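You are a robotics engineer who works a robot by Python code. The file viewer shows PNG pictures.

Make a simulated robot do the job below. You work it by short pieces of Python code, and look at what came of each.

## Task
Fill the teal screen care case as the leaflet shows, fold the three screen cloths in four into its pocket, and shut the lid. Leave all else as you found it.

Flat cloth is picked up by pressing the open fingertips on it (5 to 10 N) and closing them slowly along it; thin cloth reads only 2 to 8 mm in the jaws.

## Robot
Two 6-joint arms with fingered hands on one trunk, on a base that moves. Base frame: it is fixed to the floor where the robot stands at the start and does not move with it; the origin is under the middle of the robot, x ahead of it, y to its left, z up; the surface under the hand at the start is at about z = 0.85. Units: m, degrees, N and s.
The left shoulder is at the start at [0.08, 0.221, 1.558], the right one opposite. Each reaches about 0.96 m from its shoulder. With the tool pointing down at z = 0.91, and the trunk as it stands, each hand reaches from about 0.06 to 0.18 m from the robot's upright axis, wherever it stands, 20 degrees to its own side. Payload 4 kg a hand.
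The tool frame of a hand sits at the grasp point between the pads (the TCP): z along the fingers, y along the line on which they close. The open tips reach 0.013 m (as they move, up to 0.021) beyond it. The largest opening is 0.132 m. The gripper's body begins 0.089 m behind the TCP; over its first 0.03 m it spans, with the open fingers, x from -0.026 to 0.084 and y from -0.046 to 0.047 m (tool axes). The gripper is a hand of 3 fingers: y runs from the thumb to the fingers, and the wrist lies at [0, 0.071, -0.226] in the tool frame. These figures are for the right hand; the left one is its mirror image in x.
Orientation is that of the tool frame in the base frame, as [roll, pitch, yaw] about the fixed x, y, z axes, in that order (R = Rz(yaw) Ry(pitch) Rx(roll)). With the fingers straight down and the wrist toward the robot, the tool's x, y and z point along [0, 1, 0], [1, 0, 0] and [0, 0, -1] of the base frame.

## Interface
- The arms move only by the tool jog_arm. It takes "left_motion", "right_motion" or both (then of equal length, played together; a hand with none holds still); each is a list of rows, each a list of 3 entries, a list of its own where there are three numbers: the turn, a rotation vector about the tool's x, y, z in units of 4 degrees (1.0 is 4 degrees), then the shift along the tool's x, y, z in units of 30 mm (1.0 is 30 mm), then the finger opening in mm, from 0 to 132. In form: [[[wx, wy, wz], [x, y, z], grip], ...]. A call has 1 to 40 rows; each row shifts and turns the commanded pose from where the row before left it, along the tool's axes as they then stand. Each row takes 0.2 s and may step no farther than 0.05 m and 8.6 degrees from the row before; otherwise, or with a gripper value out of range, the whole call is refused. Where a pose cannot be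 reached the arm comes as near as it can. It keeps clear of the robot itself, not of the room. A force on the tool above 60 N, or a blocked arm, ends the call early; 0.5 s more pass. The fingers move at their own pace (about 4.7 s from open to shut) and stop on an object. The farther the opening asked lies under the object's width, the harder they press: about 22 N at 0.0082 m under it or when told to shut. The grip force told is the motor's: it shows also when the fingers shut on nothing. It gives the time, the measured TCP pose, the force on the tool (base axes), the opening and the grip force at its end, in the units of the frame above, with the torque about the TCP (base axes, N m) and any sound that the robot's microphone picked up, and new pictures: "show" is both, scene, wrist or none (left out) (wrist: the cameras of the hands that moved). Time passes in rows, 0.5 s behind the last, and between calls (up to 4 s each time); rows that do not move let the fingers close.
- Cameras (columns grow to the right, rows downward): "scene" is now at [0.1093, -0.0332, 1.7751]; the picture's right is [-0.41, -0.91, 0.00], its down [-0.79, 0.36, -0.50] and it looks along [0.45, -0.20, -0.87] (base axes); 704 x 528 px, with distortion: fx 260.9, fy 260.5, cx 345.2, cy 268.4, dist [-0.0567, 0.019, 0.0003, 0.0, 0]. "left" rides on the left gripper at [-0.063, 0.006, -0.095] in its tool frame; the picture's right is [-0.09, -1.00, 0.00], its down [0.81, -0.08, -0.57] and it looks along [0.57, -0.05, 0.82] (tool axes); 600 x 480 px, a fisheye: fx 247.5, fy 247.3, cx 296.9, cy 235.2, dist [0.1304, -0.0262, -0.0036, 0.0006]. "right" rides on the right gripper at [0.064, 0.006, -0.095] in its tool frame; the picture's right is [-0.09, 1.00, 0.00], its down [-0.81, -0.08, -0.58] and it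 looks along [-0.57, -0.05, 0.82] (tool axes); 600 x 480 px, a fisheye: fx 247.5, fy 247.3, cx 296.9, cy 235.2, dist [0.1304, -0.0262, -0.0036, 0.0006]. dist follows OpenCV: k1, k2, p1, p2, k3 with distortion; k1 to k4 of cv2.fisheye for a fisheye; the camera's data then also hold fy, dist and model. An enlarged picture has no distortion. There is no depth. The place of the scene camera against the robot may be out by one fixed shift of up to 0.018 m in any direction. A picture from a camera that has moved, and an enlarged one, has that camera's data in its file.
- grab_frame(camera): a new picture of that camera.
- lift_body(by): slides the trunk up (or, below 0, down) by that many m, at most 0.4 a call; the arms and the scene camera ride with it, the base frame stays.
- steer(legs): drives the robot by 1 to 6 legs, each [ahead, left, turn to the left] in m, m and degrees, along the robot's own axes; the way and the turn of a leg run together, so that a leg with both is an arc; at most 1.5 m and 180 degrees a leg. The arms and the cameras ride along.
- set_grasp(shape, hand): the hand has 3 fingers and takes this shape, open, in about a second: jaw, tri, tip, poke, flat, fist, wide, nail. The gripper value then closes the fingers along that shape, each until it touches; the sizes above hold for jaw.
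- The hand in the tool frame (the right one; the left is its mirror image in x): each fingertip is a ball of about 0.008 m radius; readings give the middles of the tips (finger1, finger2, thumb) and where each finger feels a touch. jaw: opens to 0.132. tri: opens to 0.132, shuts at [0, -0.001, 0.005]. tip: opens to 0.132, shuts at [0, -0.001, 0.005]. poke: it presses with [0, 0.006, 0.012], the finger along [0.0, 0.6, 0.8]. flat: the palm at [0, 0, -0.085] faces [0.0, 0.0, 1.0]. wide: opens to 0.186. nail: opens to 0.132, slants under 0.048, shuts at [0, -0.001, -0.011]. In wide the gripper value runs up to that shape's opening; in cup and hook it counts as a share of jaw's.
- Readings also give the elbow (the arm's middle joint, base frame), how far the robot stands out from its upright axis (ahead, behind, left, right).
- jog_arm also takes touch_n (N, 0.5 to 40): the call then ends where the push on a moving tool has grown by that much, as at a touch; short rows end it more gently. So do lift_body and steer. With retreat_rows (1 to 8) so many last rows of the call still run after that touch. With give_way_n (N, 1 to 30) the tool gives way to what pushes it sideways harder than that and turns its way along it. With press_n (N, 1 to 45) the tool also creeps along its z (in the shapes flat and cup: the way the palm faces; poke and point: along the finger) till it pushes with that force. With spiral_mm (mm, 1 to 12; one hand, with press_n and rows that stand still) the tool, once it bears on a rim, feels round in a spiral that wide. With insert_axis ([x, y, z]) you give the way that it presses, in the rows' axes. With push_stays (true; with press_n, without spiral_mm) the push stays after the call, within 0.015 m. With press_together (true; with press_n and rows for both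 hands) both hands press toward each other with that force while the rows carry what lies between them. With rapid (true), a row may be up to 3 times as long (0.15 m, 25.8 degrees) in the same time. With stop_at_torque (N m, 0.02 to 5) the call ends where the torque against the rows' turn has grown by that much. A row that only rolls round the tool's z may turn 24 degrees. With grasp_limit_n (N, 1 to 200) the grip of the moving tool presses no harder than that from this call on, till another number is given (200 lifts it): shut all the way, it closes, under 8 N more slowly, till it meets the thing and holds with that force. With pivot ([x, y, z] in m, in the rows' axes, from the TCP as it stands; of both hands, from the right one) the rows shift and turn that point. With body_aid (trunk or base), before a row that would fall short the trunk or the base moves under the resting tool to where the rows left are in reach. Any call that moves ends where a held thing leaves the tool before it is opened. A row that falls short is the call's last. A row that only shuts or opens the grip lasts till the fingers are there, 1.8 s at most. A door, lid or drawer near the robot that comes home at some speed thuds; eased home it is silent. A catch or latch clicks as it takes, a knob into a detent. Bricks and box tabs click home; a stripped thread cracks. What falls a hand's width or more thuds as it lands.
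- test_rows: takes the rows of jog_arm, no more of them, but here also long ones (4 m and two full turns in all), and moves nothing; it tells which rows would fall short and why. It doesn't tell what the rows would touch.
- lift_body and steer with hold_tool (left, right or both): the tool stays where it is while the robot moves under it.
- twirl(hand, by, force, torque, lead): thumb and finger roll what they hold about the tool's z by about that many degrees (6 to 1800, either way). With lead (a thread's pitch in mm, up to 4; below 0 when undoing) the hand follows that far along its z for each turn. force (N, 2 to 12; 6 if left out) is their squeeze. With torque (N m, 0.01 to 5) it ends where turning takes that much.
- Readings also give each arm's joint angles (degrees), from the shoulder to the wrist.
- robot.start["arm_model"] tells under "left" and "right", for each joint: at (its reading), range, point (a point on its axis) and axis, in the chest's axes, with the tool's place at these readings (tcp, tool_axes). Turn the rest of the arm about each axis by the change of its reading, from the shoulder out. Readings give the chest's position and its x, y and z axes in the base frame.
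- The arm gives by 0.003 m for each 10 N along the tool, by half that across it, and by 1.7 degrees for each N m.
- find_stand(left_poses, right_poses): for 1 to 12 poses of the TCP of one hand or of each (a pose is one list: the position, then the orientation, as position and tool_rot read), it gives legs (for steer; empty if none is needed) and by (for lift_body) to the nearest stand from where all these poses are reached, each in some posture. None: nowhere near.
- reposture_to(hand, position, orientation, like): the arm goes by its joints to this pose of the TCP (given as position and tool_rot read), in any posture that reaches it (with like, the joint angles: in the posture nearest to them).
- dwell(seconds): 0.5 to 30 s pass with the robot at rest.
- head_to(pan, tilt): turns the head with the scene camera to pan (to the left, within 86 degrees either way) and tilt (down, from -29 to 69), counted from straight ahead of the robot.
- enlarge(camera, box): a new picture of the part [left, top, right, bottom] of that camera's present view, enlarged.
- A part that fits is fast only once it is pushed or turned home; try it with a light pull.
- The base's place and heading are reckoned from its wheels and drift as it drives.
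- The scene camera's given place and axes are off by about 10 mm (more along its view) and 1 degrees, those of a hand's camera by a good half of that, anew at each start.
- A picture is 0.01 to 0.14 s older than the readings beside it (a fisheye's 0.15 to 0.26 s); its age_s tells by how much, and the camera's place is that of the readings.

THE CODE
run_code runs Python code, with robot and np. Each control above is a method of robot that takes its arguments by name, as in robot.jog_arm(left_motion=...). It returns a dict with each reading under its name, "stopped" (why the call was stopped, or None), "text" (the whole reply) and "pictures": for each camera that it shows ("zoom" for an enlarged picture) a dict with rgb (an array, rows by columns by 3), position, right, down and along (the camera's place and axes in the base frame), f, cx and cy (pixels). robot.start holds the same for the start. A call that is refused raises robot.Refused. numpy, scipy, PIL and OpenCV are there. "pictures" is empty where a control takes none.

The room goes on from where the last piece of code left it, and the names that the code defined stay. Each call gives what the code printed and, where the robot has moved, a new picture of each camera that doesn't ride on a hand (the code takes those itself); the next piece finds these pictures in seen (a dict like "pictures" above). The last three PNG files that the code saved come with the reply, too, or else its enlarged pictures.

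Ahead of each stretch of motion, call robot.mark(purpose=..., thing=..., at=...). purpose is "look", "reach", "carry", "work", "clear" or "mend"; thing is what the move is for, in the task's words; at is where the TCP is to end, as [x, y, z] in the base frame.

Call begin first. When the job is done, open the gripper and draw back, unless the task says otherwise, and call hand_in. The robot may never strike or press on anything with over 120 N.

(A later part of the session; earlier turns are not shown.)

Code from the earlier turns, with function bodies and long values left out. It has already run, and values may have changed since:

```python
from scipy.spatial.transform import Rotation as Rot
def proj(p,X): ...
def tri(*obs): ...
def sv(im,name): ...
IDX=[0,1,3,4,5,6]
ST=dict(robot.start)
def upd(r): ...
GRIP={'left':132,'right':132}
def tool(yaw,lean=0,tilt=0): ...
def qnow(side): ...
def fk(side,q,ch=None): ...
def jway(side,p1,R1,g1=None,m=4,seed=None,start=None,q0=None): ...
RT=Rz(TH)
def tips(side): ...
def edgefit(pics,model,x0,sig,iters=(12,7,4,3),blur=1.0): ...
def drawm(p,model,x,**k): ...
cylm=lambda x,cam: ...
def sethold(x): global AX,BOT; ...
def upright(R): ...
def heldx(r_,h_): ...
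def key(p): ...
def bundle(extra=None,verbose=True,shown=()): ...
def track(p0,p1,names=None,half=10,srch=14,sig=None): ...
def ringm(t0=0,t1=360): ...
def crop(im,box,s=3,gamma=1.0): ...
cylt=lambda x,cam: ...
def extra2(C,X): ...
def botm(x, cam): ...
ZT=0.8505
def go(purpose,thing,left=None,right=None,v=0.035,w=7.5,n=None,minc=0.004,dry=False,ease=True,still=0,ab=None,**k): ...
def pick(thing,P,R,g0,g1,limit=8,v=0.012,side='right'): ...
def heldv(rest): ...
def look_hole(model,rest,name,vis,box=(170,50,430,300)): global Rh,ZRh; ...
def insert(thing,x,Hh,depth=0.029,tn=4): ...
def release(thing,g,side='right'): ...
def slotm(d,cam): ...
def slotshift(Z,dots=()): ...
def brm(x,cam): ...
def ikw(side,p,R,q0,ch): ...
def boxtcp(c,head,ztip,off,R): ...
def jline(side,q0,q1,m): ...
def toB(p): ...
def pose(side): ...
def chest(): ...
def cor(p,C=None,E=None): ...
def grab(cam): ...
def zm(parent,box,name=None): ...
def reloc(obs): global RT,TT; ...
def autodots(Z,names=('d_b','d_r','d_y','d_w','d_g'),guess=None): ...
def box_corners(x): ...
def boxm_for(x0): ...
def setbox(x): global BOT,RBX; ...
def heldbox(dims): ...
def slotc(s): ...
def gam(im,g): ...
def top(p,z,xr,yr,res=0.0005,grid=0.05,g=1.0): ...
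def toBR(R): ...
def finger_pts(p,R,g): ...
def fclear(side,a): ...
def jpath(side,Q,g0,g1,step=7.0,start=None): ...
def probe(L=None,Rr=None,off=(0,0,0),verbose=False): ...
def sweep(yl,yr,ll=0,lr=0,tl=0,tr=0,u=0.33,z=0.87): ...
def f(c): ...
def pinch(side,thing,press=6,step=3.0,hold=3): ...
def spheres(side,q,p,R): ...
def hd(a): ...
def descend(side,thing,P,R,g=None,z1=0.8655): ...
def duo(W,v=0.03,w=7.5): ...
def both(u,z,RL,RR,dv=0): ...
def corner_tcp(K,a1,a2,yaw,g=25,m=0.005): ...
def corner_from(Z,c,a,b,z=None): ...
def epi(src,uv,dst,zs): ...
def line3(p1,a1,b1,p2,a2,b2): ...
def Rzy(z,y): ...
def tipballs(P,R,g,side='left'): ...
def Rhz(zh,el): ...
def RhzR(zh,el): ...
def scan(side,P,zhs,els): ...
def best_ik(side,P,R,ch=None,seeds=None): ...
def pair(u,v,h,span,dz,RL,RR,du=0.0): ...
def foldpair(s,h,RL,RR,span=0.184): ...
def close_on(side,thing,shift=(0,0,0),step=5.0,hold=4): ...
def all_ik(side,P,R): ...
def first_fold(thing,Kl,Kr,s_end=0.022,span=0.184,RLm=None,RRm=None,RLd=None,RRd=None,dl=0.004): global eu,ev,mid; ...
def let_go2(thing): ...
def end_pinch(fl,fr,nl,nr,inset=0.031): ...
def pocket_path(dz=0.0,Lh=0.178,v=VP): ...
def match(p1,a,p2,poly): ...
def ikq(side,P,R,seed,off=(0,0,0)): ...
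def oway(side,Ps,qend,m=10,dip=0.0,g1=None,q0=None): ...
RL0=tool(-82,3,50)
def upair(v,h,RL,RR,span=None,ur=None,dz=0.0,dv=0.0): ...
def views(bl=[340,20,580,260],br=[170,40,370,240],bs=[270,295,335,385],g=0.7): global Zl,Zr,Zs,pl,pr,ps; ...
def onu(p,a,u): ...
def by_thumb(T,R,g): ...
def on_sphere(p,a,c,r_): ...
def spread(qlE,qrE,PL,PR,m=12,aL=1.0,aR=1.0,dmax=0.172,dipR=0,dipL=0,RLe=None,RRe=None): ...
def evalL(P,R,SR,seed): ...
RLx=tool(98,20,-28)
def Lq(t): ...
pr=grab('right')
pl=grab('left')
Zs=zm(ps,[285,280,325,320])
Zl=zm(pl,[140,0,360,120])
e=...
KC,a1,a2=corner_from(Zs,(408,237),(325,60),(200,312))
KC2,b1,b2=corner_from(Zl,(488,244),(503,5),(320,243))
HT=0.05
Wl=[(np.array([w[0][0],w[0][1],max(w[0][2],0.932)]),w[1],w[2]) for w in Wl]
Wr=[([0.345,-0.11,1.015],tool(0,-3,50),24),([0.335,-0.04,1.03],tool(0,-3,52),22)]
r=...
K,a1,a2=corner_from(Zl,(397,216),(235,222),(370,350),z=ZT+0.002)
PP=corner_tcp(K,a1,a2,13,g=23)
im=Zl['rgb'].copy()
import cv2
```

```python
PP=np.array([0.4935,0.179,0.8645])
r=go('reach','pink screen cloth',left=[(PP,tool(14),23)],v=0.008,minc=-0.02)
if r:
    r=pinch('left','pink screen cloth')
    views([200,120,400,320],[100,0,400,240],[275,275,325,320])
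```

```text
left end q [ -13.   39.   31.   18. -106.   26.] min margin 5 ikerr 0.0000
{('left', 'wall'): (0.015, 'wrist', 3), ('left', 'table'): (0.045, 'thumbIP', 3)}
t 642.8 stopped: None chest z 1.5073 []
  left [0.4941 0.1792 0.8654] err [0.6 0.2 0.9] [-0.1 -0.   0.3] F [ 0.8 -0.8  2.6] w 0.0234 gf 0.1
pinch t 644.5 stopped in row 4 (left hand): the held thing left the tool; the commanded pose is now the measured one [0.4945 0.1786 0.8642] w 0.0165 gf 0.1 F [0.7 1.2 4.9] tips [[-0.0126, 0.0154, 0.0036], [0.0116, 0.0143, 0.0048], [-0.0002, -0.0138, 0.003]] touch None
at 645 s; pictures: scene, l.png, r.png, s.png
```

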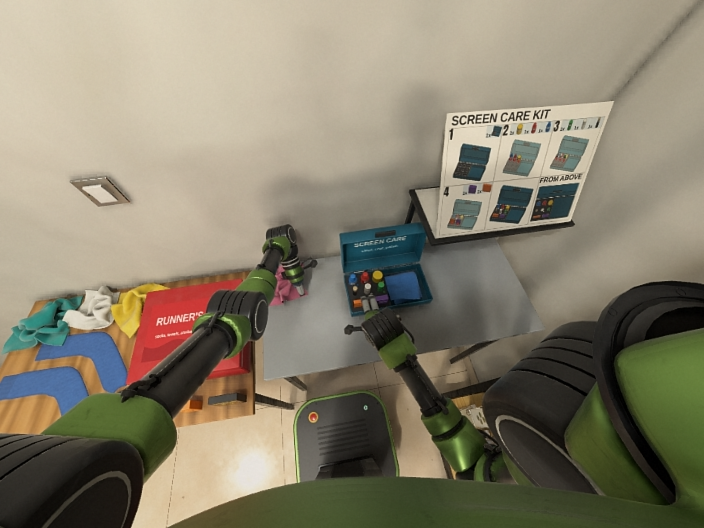

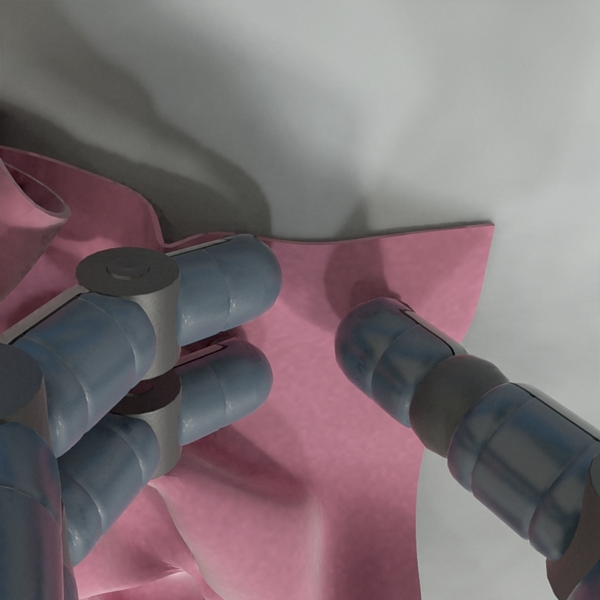

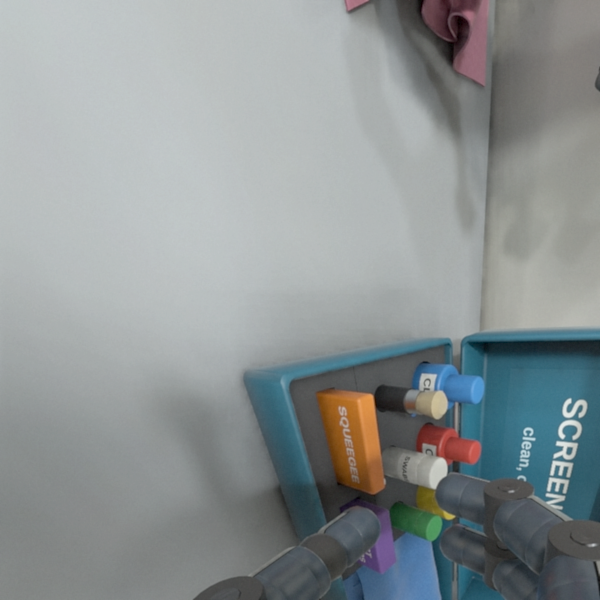

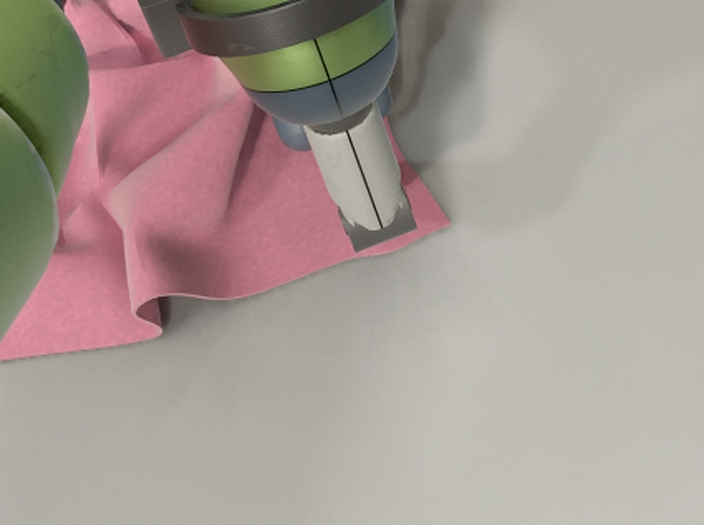

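```python
K2,a1,a2=corner_from(Zl,(494,224),(330,242),(470,335),z=ZT+0.002)
print('moved',(K2-K)*1000)
print(tips('left'))
Z2=zm(pl,[255,170,375,290]); sv(gam(Z2['rgb'],0.7),'l.png')
Z3=zm(pr,[300,-40,400,20]) if False else zm(pr,[315,0,365,8]); sv(gam(Z3['rgb'],0.7),'r.png')
print(r['text'][:1500])
```

```text
corner [0.4686 0.1486 0.8525] [ 27.1 108.4]
moved [-6.5111 -3.01    0.    ]
[[0.5126 0.1702 0.8606]
 [0.5055 0.1934 0.8594]
 [0.4812 0.175  0.8612]]
time_s: 644.5
left_position: [0.5169, 0.0676, 0.8642]
left_tool_rot: [179.9, 0.1, 91.7]
left_force: [0.9, 1.0, 4.9]
left_mean force: [0.3, -0.43, 3.43]
left_wrist_torque: [-0.12, 0.06, 0.03]
left_grip_width: 0.0165
left_finger_force: 0.1
left_shape: jaw
left_fingertips: [[-0.0126, 0.0154, 0.0036], [0.0116, 0.0143, 0.0048], [-0.0002, -0.0138, 0.003]]
left_joint angles: [-12.9, 38.4, 0.0, 32.8, 17.9, -107.0, 26.7]
left_elbow: [0.304, 0.205, 1.237]
right_position: [0.3127, -0.1118, 0.9805]
right_tool_rot: [127.9, 2.8, 77.7]
right_force: [0.0, -0.5, 0.9]
right_mean force: [-0.15, -0.53, 0.84]
right_wrist_torque: [0.11, 0.1, 0.09]
right_grip_width: 0.0238
right_finger_force: 0.2
right_shape: jaw
right_fingertips: [[0.0123, 0.0205, 0.0052], [-0.0119, 0.0202, 0.0042], [0.0002, -0.0203, 0.0045]]
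right_joint angles: [-23.5, -25.9, 0.0, 125.8, -7.3, -89.8, 22.5]
right_elbow: [-0.156, -0.139, 1.153]
left joints allow a turn about the tool's z of: [200.0, -140.0]
trunk travel left (down, up): [-0.76, 0.08]
robot x, y, heading: [-0.0603, 0.1217, -12.7]
stands out: [0.7, 0.29, 0.31, 0.34]
chest position: [-0.0566, 0.1179, 1.5073]
chest axes: [[0.9763, -0.2165, -0.0016], [0.2165, 0.9763, 0.0004], [0.0015, -0.0008, 1.0]]
head pan, tilt: [-9.9, 60.1]
stopped in row 4 (left hand): the held thing left the tool; the commanded pose is now the measured one
at 645 s; pictures: l.png, r.png
```

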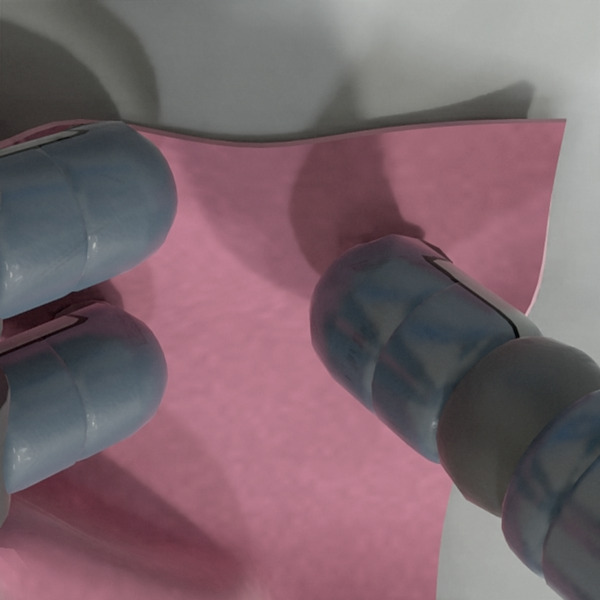

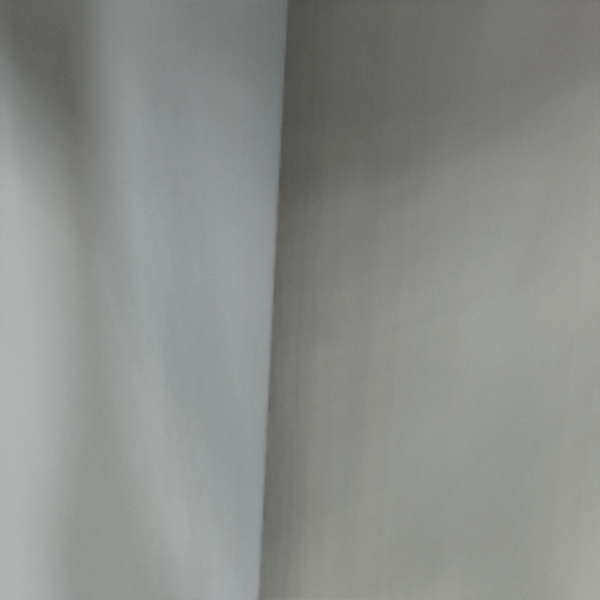

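```python
print(pose('left')[0],ST['left_grip_width'],ST['time_s'])
GRIP['left']=16.5
r=go('mend','pink screen cloth',left=[([0.4935,0.1786,0.869],tool(15,0,1),16.5),([0.488,0.178,0.872],tool(16,0,1.5),24)],v=0.005,minc=-0.02,still=2)
views([200,120,400,320],[100,0,400,240],[275,275,325,320])
```

```text
[0.4945 0.1786 0.8642] 0.0165 644.5
left end q [ -13.   34.   42.   19. -110.   30.] min margin 5 ikerr 0.0000
{('left', 'wall'): (0.018, 'wrist', 1), ('left', 'table'): (0.048, 'thumbIP', 1)}
t 646.2 stopped: None chest z 1.5072 []
  left [0.487  0.1785 0.8706] err [-1.   0.5 -1.4] [-0.2  0.3 -0.1] F [-0.1  0.6 -0.1] w 0.0244 gf 0.0
at 646 s; pictures: scene, l.png, r.png, s.png
```

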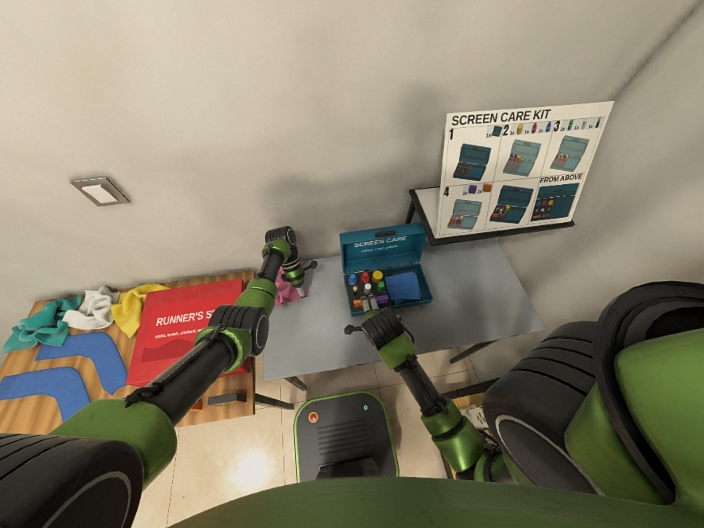

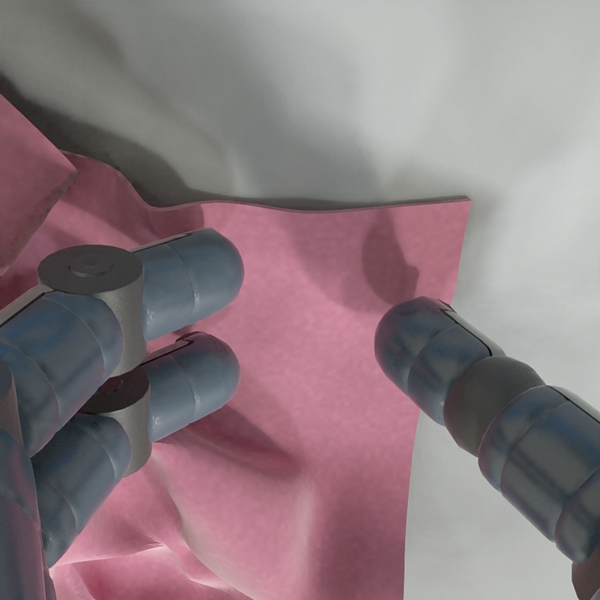

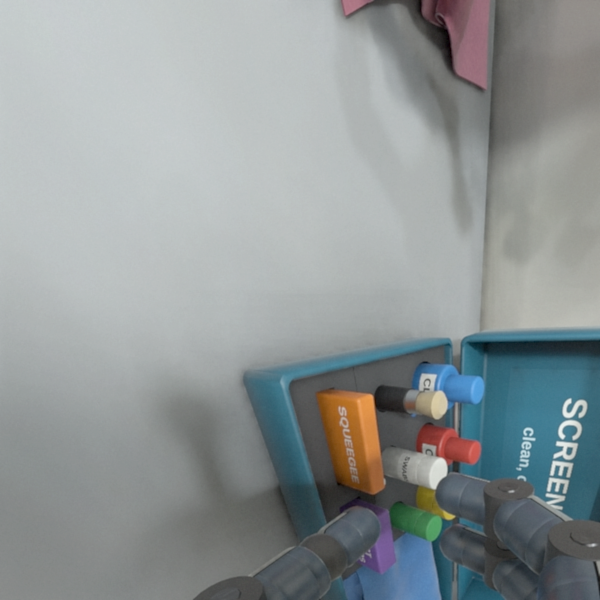

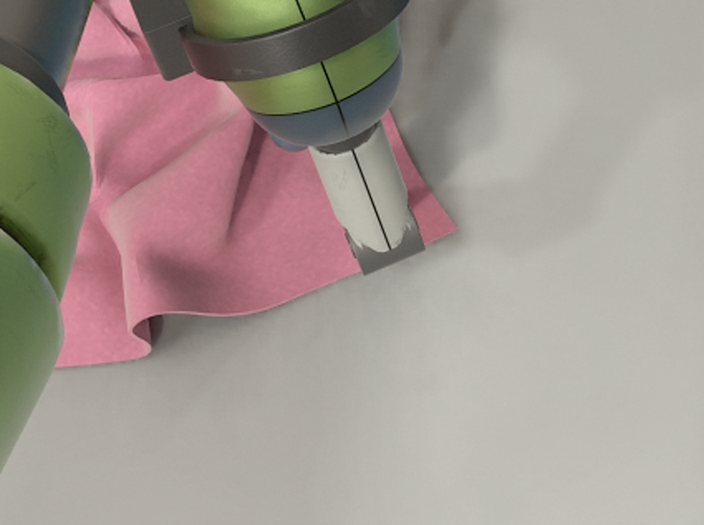

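```python
K,a1,a2=corner_from(Zl,(471,200),(205,201),(452,300),z=ZT+0.002)
PP=corner_tcp(K,a1,a2,16,g=24); print(PP)
def pinch2(side,thing,press=7,step=2.0,hold=3,pre=4):
    g0=GRIP[side]; gs=list(np.arange(g0-3,0,-3.0))+[0]*hold
    robot.mark(purpose='work',thing=thing,at=toB(pose(side)[0]))
    r=upd(robot.jog_arm(**{side+'_motion':[[[0,0,0],[0,0,0],float(g0)]]*pre+[[[0,0,0],[0,0,0],float(g)] for g in gs]},press_n=press,grasp_limit_n=25)); GRIP[side]=0
    print('pinch t',r['time_s'],r['stopped'],pose(side)[0],'w',r[side+'_grip_width'],'gf',r[side+'_finger_force'],'F',(RT@r[side+'_force']).round(1),'tips',r[side+'_fingertips'],'touch',r.get(side+'_touch'))
    return r
PP[2]=0.8628
if np.linalg.norm(PP[:2]-pose('left')[0][:2])<0.008:
    r=go('reach','pink screen cloth',left=[(PP+[0,0,0.004],tool(16,0,1.2),24),(PP,tool(16,0,1.2),24)],v=0.004,minc=-0.02)
    if r:
        r=pinch2('left','pink screen cloth')
        views([200,120,400,320],[100,0,400,240],[275,275,325,320])
```

```text
corner [0.4663 0.1469 0.8525] [ 22.5 110.1]
pinch 0.019 from edge 1, 0.025 from edge 2
[0.4827 0.1744 0.864 ]
left end q [ -14.   34.   41.   19. -109.   30.] min margin 5 ikerr 0.0000
{('left', 'wall'): (0.03, 'wrist', 1), ('left', 'table'): (0.042, 'thumbIP', 3)}
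t 647.2 stopped: None chest z 1.5074 []
  left [0.4824 0.1745 0.8654] err [-0.3  0.   2.6] [-0.1 -0.  -0.1] F [-0.8  0.9  5.4] w 0.0248 gf 0.0
pinch t 651.5 None [0.4832 0.1742 0.8626] w 0.0059 gf 22.1 F [0.1 0.9 6.5] tips [[-0.0117, 0.0069, 0.0032], [0.0122, 0.0038, 0.0014], [-0.0005, -0.0059, 0.0006]] touch None
at 651 s; pictures: scene, l.png, r.png, s.png
```

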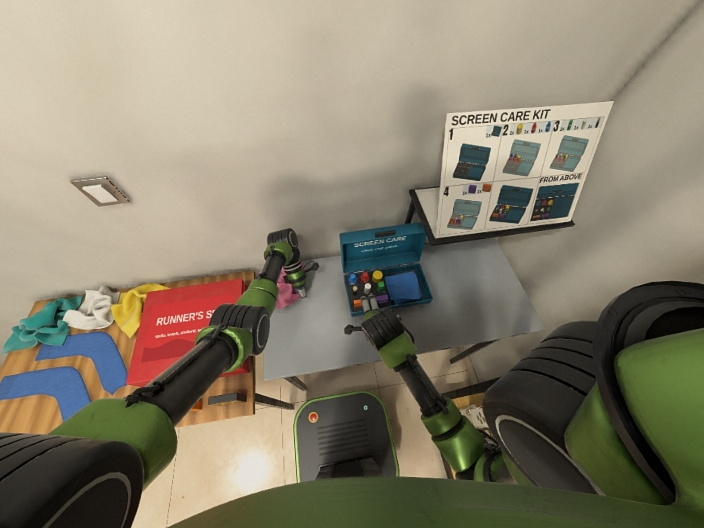

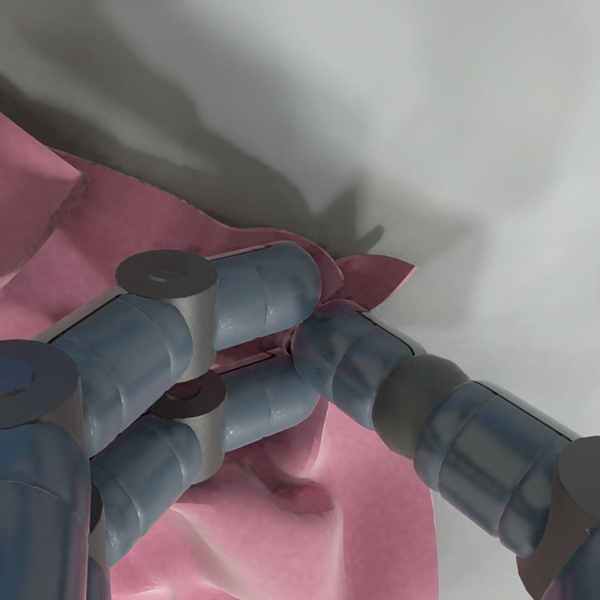

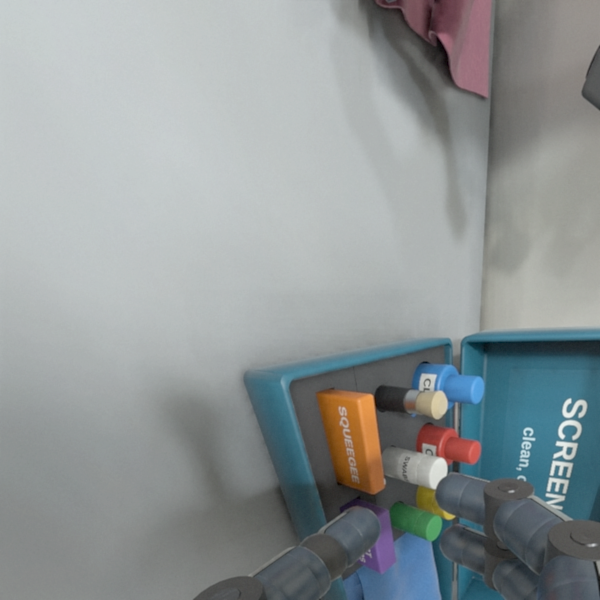

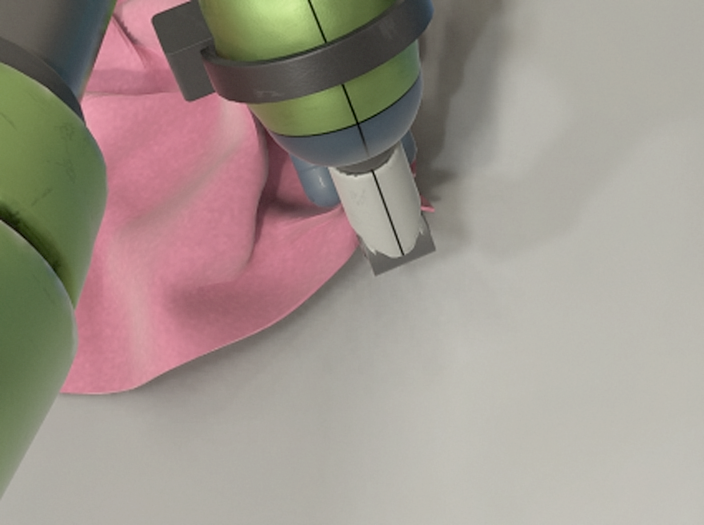

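```python
robot.mark(purpose='carry',thing='pink screen cloth',at=toB([0.41,0.15,1.15]))
r=upd(robot.lift_body(by=HT)); print(r['stopped'],pose('left')[0],pose('right')[0],chest()[0],r['left_grip_width'])
def dirs(R): 
    return {n:(round(float(np.degrees(np.arctan2(R[1,i],R[0,i])))),round(float(np.degrees(np.arcsin(R[2,i]))))) for i,n in enumerate('xyz')}
for n in ['RLh','RLn','RLs','RLb_','RLx','RLo','RRn','RRs']: print(n,dirs(globals()[n]))
RH0=tool(-10,0,60); q_h,e=ikq('left',[0.41,0.15,1.15],RH0,[-20,-10,110,0,-90,0]); print(q_h[IDX].round(),e)
RHp=RH0@Rot.from_euler('z',-90,degrees=True).as_matrix(); print(dirs(RHp)); q_h2,e=ikq('left',[0.41,0.15,1.15],RHp,[-20,-10,110,0,-90,90]); print(q_h2[IDX].round(),e)
Wl=oway('left',[pose('left')[0],[0.47,0.172,0.98],[0.44,0.162,1.075],[0.41,0.15,1.15]],q_h2,m=10)
q_r,e=ikq('right',[0.29,0.06,1.005],Rhz(20,18),[-27,-38,108,92,-35,0]); print(q_r[IDX].round(),e)
Wr=oway('right',[pose('right')[0],[0.31,0.01,1.025],[0.29,0.06,1.005]],q_r,m=10,g1=21)
go('carry','pink screen cloth',left=Wl,right=Wr,v=0.016,w=6,dry=True)
```

```text
None [0.4832 0.1743 0.9103] [ 0.335  -0.0406  1.0301] [-0.0755  0.103   1.5569] 0.0056
RLh {'x': (115, -20), 'y': (38, 33), 'z': (-1, -50)}
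RLn {'x': (84, 31), 'y': (-143, 49), 'z': (-22, 25)}
Traceback (most recent call last):
  File "code362", line 5, in <module>
    for n in ['RLh','RLn','RLs','RLb_','RLx','RLo','RRn','RRs']: print(n,dirs(globals()[n]))
                                                                         ~~~~^^^^^^^^^^^^^^
  File "code362", line 4, in dirs
    return {n:(round(float(np.degrees(np.arctan2(R[1,i],R[0,i])))),round(float(np.degrees(np.arcsin(R[2,i]))))) for i,n in enumerate('xyz')}
                                                 ~^^^^^
TypeError: list indices must be integers or slices, not tuple
at 653 s; pictures: scene
```

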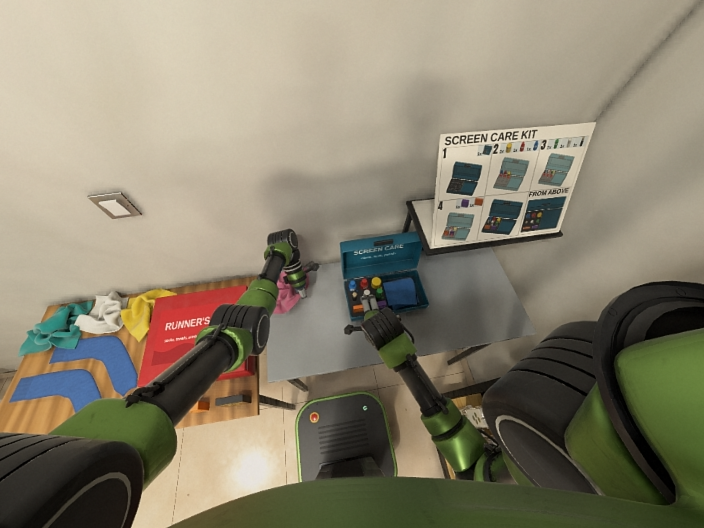

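```python
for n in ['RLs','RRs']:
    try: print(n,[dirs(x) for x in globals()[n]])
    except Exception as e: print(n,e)
RH0=tool(-10,0,60); q_h,e=ikq('left',[0.41,0.15,1.15],RH0,[-20,-10,110,0,-90,0]); print(q_h[IDX].round(),e)
RHp=RH0@Rot.from_euler('z',-90,degrees=True).as_matrix(); print(dirs(RHp)); q_h2,e=ikq('left',[0.41,0.15,1.15],RHp,[-20,-10,110,0,-90,90]); print(q_h2[IDX].round(),e)
Wl=oway('left',[pose('left')[0],[0.47,0.172,0.98],[0.44,0.162,1.075],[0.41,0.15,1.15]],q_h2,m=10)
q_r,e=ikq('right',[0.29,0.06,1.005],Rhz(20,18),[-27,-38,108,92,-35,0]); print(q_r[IDX].round(),e,qnow('right')[IDX].round())
Wr=oway('right',[pose('right')[0],[0.31,0.01,1.025],[0.29,0.06,1.005]],q_r,m=10,g1=21)
go('carry','pink screen cloth',left=Wl,right=Wr,v=0.016,w=6,dry=True)
```

```text
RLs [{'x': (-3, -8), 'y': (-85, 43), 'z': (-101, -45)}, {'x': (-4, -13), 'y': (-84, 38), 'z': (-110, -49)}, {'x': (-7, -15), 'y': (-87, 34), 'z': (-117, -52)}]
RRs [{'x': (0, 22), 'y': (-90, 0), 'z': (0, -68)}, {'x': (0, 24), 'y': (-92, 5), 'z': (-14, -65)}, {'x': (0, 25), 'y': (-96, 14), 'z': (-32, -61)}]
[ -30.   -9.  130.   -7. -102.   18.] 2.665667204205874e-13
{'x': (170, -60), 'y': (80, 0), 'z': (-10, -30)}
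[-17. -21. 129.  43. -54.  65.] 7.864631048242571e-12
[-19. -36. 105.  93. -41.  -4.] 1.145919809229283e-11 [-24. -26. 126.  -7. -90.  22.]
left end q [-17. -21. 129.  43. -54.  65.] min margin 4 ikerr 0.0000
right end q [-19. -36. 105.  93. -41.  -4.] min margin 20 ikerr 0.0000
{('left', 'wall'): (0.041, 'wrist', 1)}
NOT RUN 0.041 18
at 653 s; pictures: scene
```

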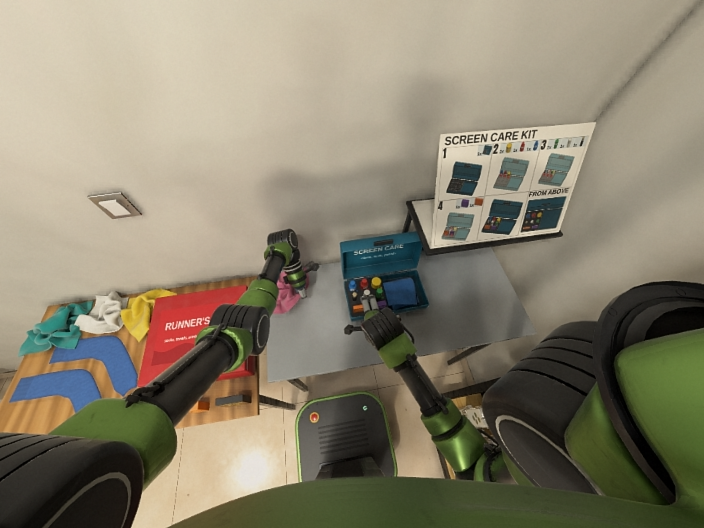

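```python
for dj in (60,80,100):
    q=q_h.copy(); q[IDX[5]]+=dj; Rj=fk('left',q)[1]; qj,e=ikq('left',[0.41,0.15,1.15],Rj,q[IDX]); print(dj,dirs(Rj),qj[IDX].round(),round(e,4))
print('RLx',dirs(RLx),ikq('left',[0.353,0.205,1.078],RLx,[8,2,102,72,-102,123])[0][IDX].round())
```

```text
60 {'x': (138, -17), 'y': (68, 47), 'z': (35, -38)} [ -40.    3.  121.  -10. -105.   85.] 0.0
80 {'x': (159, -20), 'y': (87, 41), 'z': (50, -43)} [ -39.    8.  116.  -10. -106.  105.] 0.0
100 {'x': (-179, -20), 'y': (105, 34), 'z': (66, -49)} [ -37.   12.  113.   -9. -106.  123.] 0.0
RLx {'x': (-172, 20), 'y': (108, -26), 'z': (-115, -56)} [   8.    2.  103.   72. -103.  123.]
at 653 s; pictures: none, as the robot has not moved
```

```python
RHp=Rzy(np.r_[np.cos(np.radians(45))*hd(0)[:2],-np.sin(np.radians(45))],hd(90)); print(dirs(RHp))
q_h2,e=ikq('left',[0.41,0.15,1.15],RHp,[-17,-21,129,43,-54,65]); print(q_h2[IDX].round(),e)
Wl=oway('left',[pose('left')[0],[0.47,0.172,0.98],[0.44,0.162,1.075],[0.41,0.15,1.15]],q_h2,m=10)
r=go('carry','pink screen cloth',left=Wl,right=Wr,v=0.014,w=5.5,still=3)
if r: views([120,40,480,400],[60,0,420,360],[275,290,355,370])
```

```text
{'x': (180, -45), 'y': (90, 0), 'z': (0, -45)}
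[-22. -13. 131.  25. -66.  96.] 5.417311330829351e-12
left end q [-22. -13. 131.  25. -66.  96.] min margin 4 ikerr 0.0000
right end q [-19. -36. 105.  93. -41.  -4.] min margin 20 ikerr 0.0000
{('left', 'wall'): (0.039, 'wrist', 1)}
t 657.3 stopped: None chest z 1.5568 []
  left [0.4092 0.1497 1.1509] err [-0.8 -0.3  0.9] [0.3 0.1 0.2] F [-1.1  1.4  0.7] w 0.0053 gf 22.4
  right [0.2892 0.0602 1.0053] err [-0.8  0.2  0.3] [ 0.1 -0.2 -0. ] F [ 1.5 -0.4  1.1] w 0.0218 gf 0.0
at 658 s; pictures: scene, l.png, r.png, s.png
```

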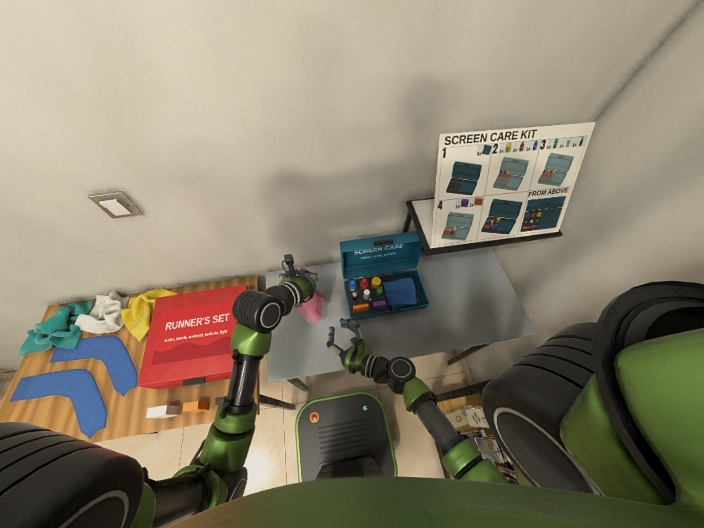

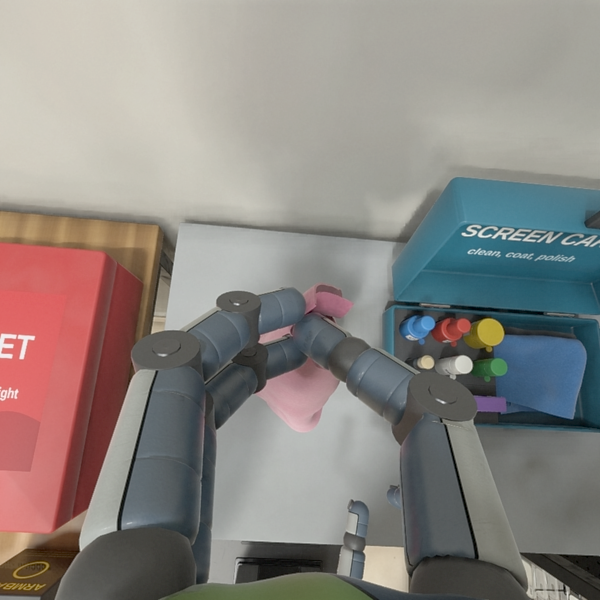

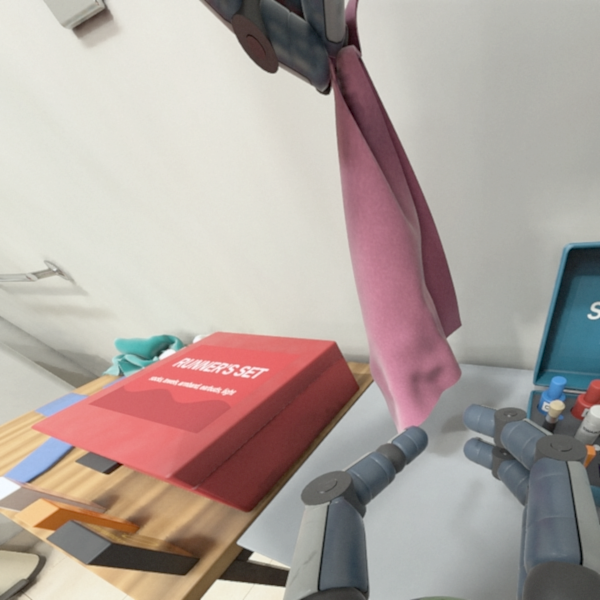

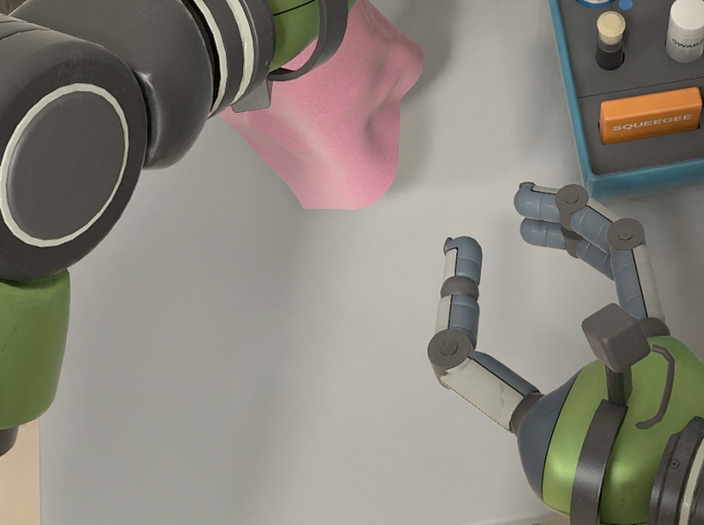

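```python
views([245,195,355,305],[235,130,375,270],[288,285,336,328])
```

```text
at 661 s; pictures: l.png, r.png, s.png
```

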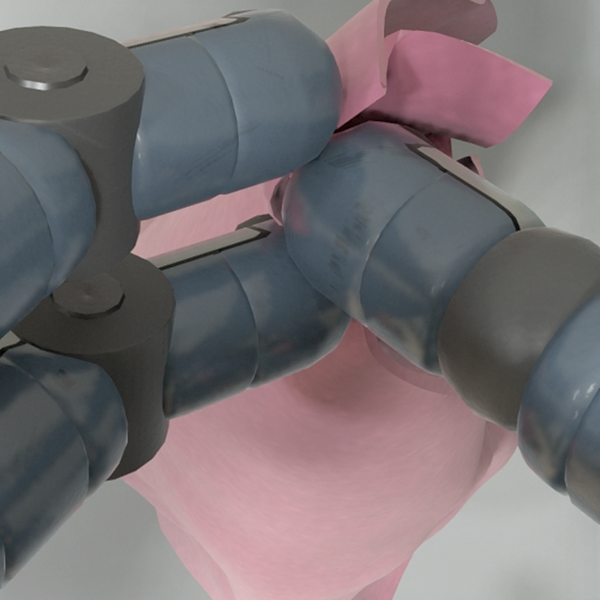

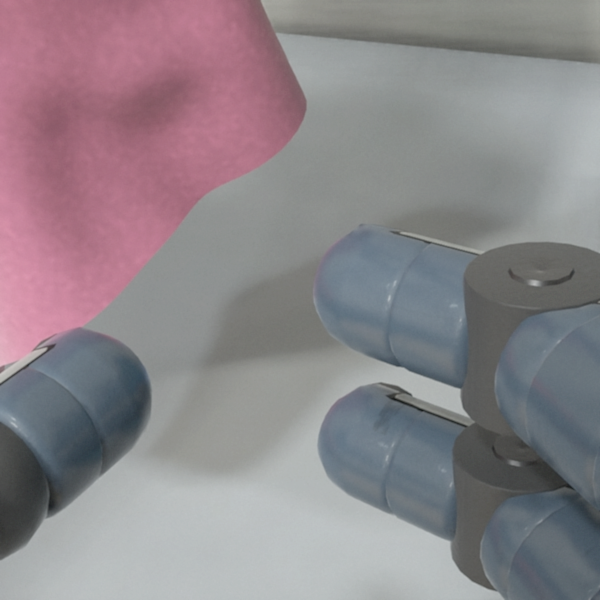

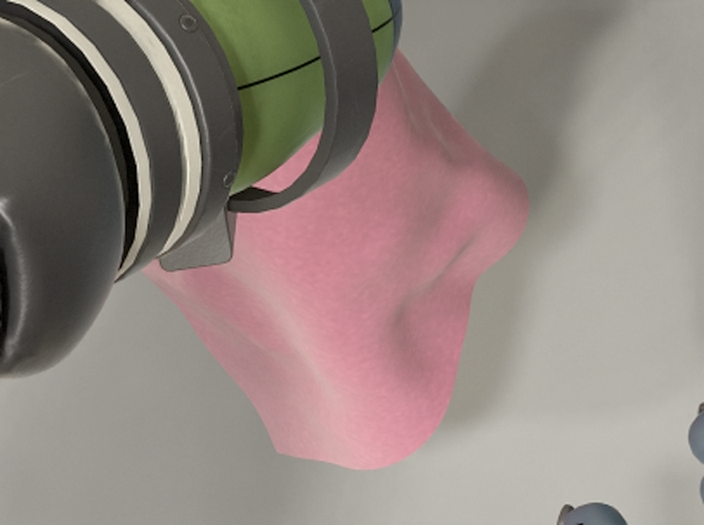

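```python
Zr=zm(pr,[190,0,420,270]); sv(gam(Zr['rgb'],0.7),'r.png')
Zr2=zm(pr,[250,130,370,250]); sv(gam(Zr2['rgb'],0.7),'s.png')
Zl=zm(pl,[250,175,370,320]); sv(gam(Zl['rgb'],0.7),'l.png')
PL=pose('left')[0]; print(on_sphere(Zs,(277,453),PL,0.27))
```

```text
[array([0.2047, 0.1232, 1.3253]), array([0.3627, 0.1681, 0.8856])]
at 661 s; pictures: r.png, s.png, l.png
```

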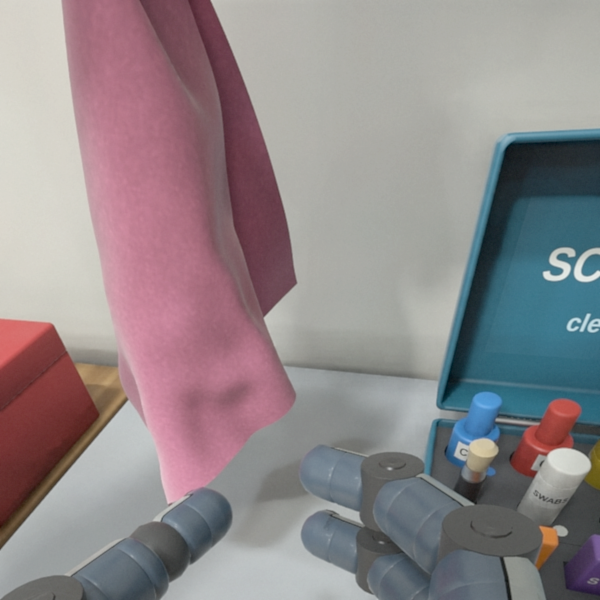

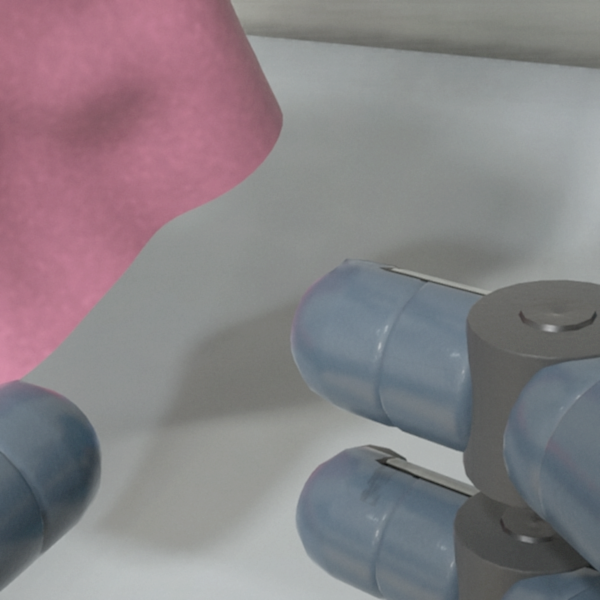

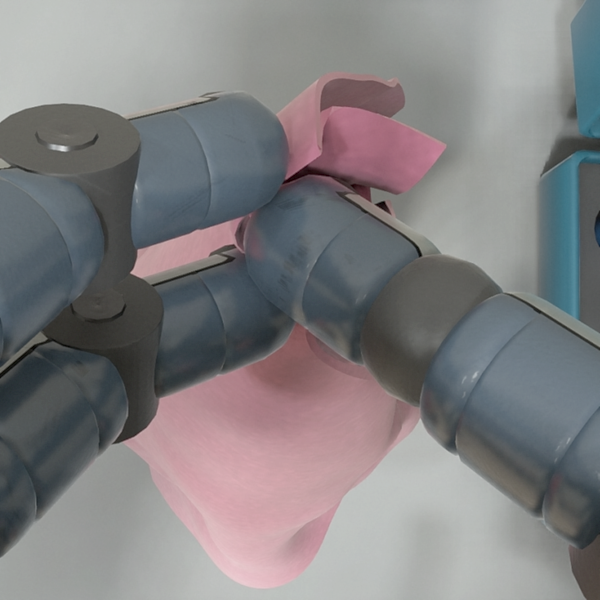

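```python
print(on_sphere(Zr,(297,283),PL,0.195))
for b in [(403,108),(400,82),(390,205)]: print(b,tri((cor(Zr),297,283),(cor(Zl),*b)),on_sphere(Zl,b,PL,0.195))
Zl2=zm(pl,[300,185,360,245]); sv(gam(Zl2['rgb'],0.6),'l.png')
Zr2=zm(pr,[255,0,345,90]); sv(gam(Zr2['rgb'],0.6),'r.png')
Zr3=zm(pr,[265,70,355,180]); sv(gam(Zr3['rgb'],0.6),'s.png')
```

```text
[array([0.2647, 0.0389, 1.0812]), array([0.5028, 0.1124, 0.984 ])]
(403, 108) (array([0.4802, 0.102 , 0.9948]), [0.0035, 0.0035]) [array([0.3641, 0.172 , 1.3393]), array([0.4869, 0.0957, 0.9804])]
(400, 82) (array([0.4888, 0.1036, 0.9919]), [0.0045, 0.0045]) [array([0.3624, 0.1717, 1.3389]), array([0.4943, 0.0977, 0.9834])]
(390, 205) (array([0.4513, 0.0998, 1.0036]), [0.0033, 0.0033]) [array([0.3706, 0.1718, 1.3408]), array([0.4577, 0.0961, 0.9698])]
at 661 s; pictures: l.png, r.png, s.png
```

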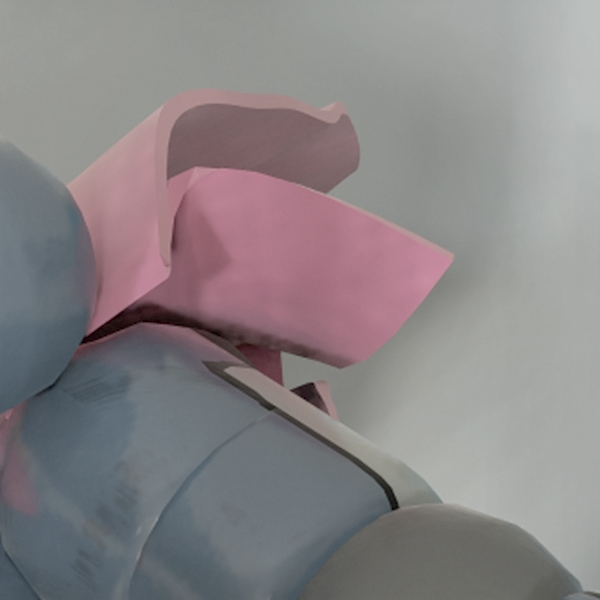

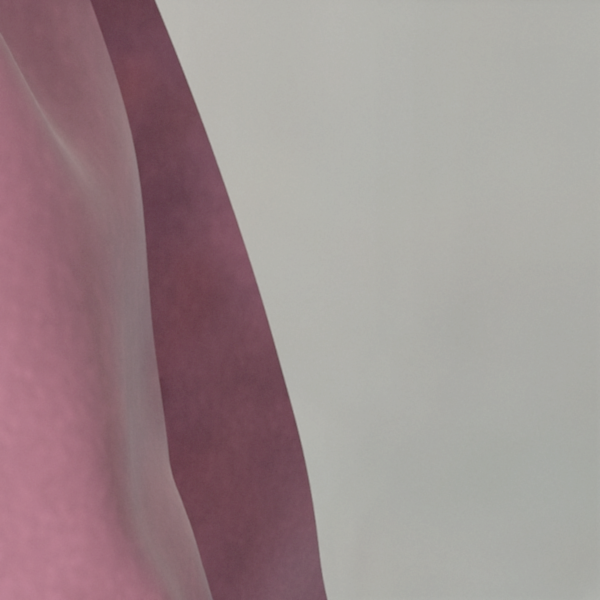

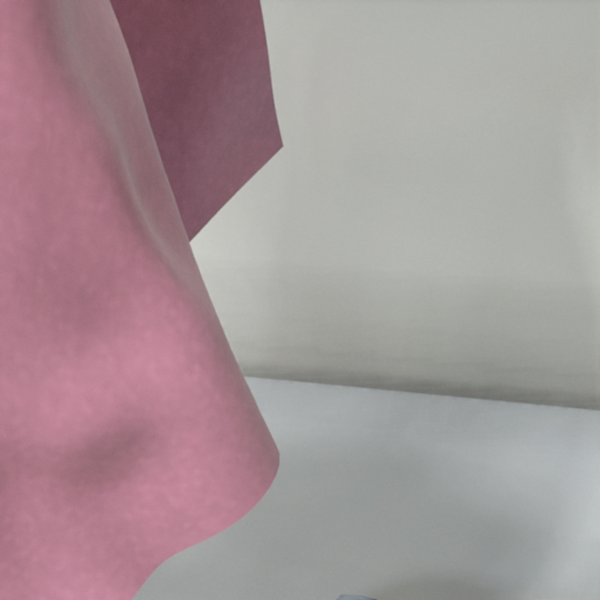

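```python
PH=np.array([0.42,0.165,1.15])
def rotz(a): return Rot.from_euler('z',a,degrees=True).as_matrix()
Rnow=pose('left')[1]
for a in (-40,-70,-90,-115,-130):
    for tl in (0,15,30):
        Rr_=rotz(a)@Rnow@Rot.from_euler('x',-tl,degrees=True).as_matrix()
        best=min((ikq('left',PH,Rr_,s) for s in ([-22,-13,131,25,-66,96+a],[0,0,100,50,-100,20],[10,0,100,70,-100,0])),key=lambda t:t[1])
        print(a,tl,dirs(Rr_),best[0][IDX].round(),round(best[1],4))
print('RL0',dirs(RL0),ikq('left',[0.353,0.205,1.078],RL0,[0,0,100,60,-60,-50])[0][IDX].round())
```

```text
-40 0 {'x': (140, -45), 'y': (50, 0), 'z': (-39, -45)} [  -1.   -2.  120.   60. -104.   57.] 0.0
-40 15 {'x': (140, -45), 'y': (61, 11), 'z': (-19, -43)} [ -9.  -8. 128.  44. -92.  61.] 0.0
-40 30 {'x': (140, -45), 'y': (72, 21), 'z': (0, -38)} [-20. -12. 130.  24. -79.  70.] 0.0
-70 0 {'x': (110, -45), 'y': (20, 0), 'z': (-69, -45)} [  -2.    4.  108.   63. -115.   38.] 0.064
-70 15 {'x': (110, -45), 'y': (31, 11), 'z': (-49, -43)} [  -1.    1.  117.   57. -115.   38.] 0.0109
-70 30 {'x': (110, -45), 'y': (42, 21), 'z': (-30, -38)} [  -4.   -6.  125.   46. -103.   38.] 0.0
-90 0 {'x': (90, -45), 'y': (0, 0), 'z': (-89, -45)} [  -6.    6.  100.   59. -115.   22.] 0.135
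-90 15 {'x': (90, -45), 'y': (11, 11), 'z': (-69, -43)} [  -3.    3.  109.   55. -115.   21.] 0.0759
-90 30 {'x': (90, -45), 'y': (22, 21), 'z': (-50, -38)} [  -0.   -0.  117.   52. -115.   21.] 0.0159
-115 0 {'x': (65, -45), 'y': (-25, 0), 'z': (-114, -45)} [  -6.   61.    2.   19. -115.  -41.] 0.1266
-115 15 {'x': (65, -45), 'y': (-14, 11), 'z': (-94, -43)} [  -6.    7.   97.   47. -115.   -4.] 0.1528
-115 30 {'x': (65, -45), 'y': (-3, 21), 'z': (-75, -38)} [  -2.    3.  106.   49. -115.   -2.] 0.0906
-130 0 {'x': (50, -45), 'y': (-40, 0), 'z': (-129, -45)} [  -8.   62.    2.    8. -115.  -54.] 0.1187
-130 15 {'x': (50, -45), 'y': (-29, 11), 'z': (-109, -43)} [  -5.   62.    2.   17. -115.  -52.] 0.1183
-130 30 {'x': (50, -45), 'y': (-18, 21), 'z': (-90, -38)} [  -4.    7.   97.   44. -115.  -19.] 0.1319
RL0 {'x': (8, 3), 'y': (-86, 50), 'z': (-79, -40)} [   1.   -6.  119.   10. -108.  -80.]
at 661 s; pictures: none, as the robot has not moved
```

```python
PH=np.array([0.42,0.16,1.15]); Rt=tool(-25,0,58)
q_t,e=ikq('left',PH,Rt,[-20,-10,128,5,-100,0]); print(q_t[IDX].round(),e,dirs(Rt))
Wl=oway('left',[pose('left')[0],PH],q_t,m=8)
r=go('carry','pink screen cloth',left=Wl,v=0.014,w=6,still=5)
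if r: views([200,120,420,340],[170,0,440,270],[285,285,340,335])
```

```text
[ -19.   -8.  130.    2. -104.   -5.] 2.5655892509259078e-08 {'x': (65, 0), 'y': (-25, 58), 'z': (-25, -32)}
left end q [ -19.   -8.  130.    2. -104.   -5.] min margin 11 ikerr 0.0000
{}
t 665.7 stopped: None chest z 1.5568 []
  left [0.4201 0.1601 1.1499] err [ 0.1  0.1 -0.1] [-0.2  0.1  0.1] F [-1.6  1.   0.5] w 0.005 gf 22.0
at 666 s; pictures: scene, l.png, r.png, s.png
```

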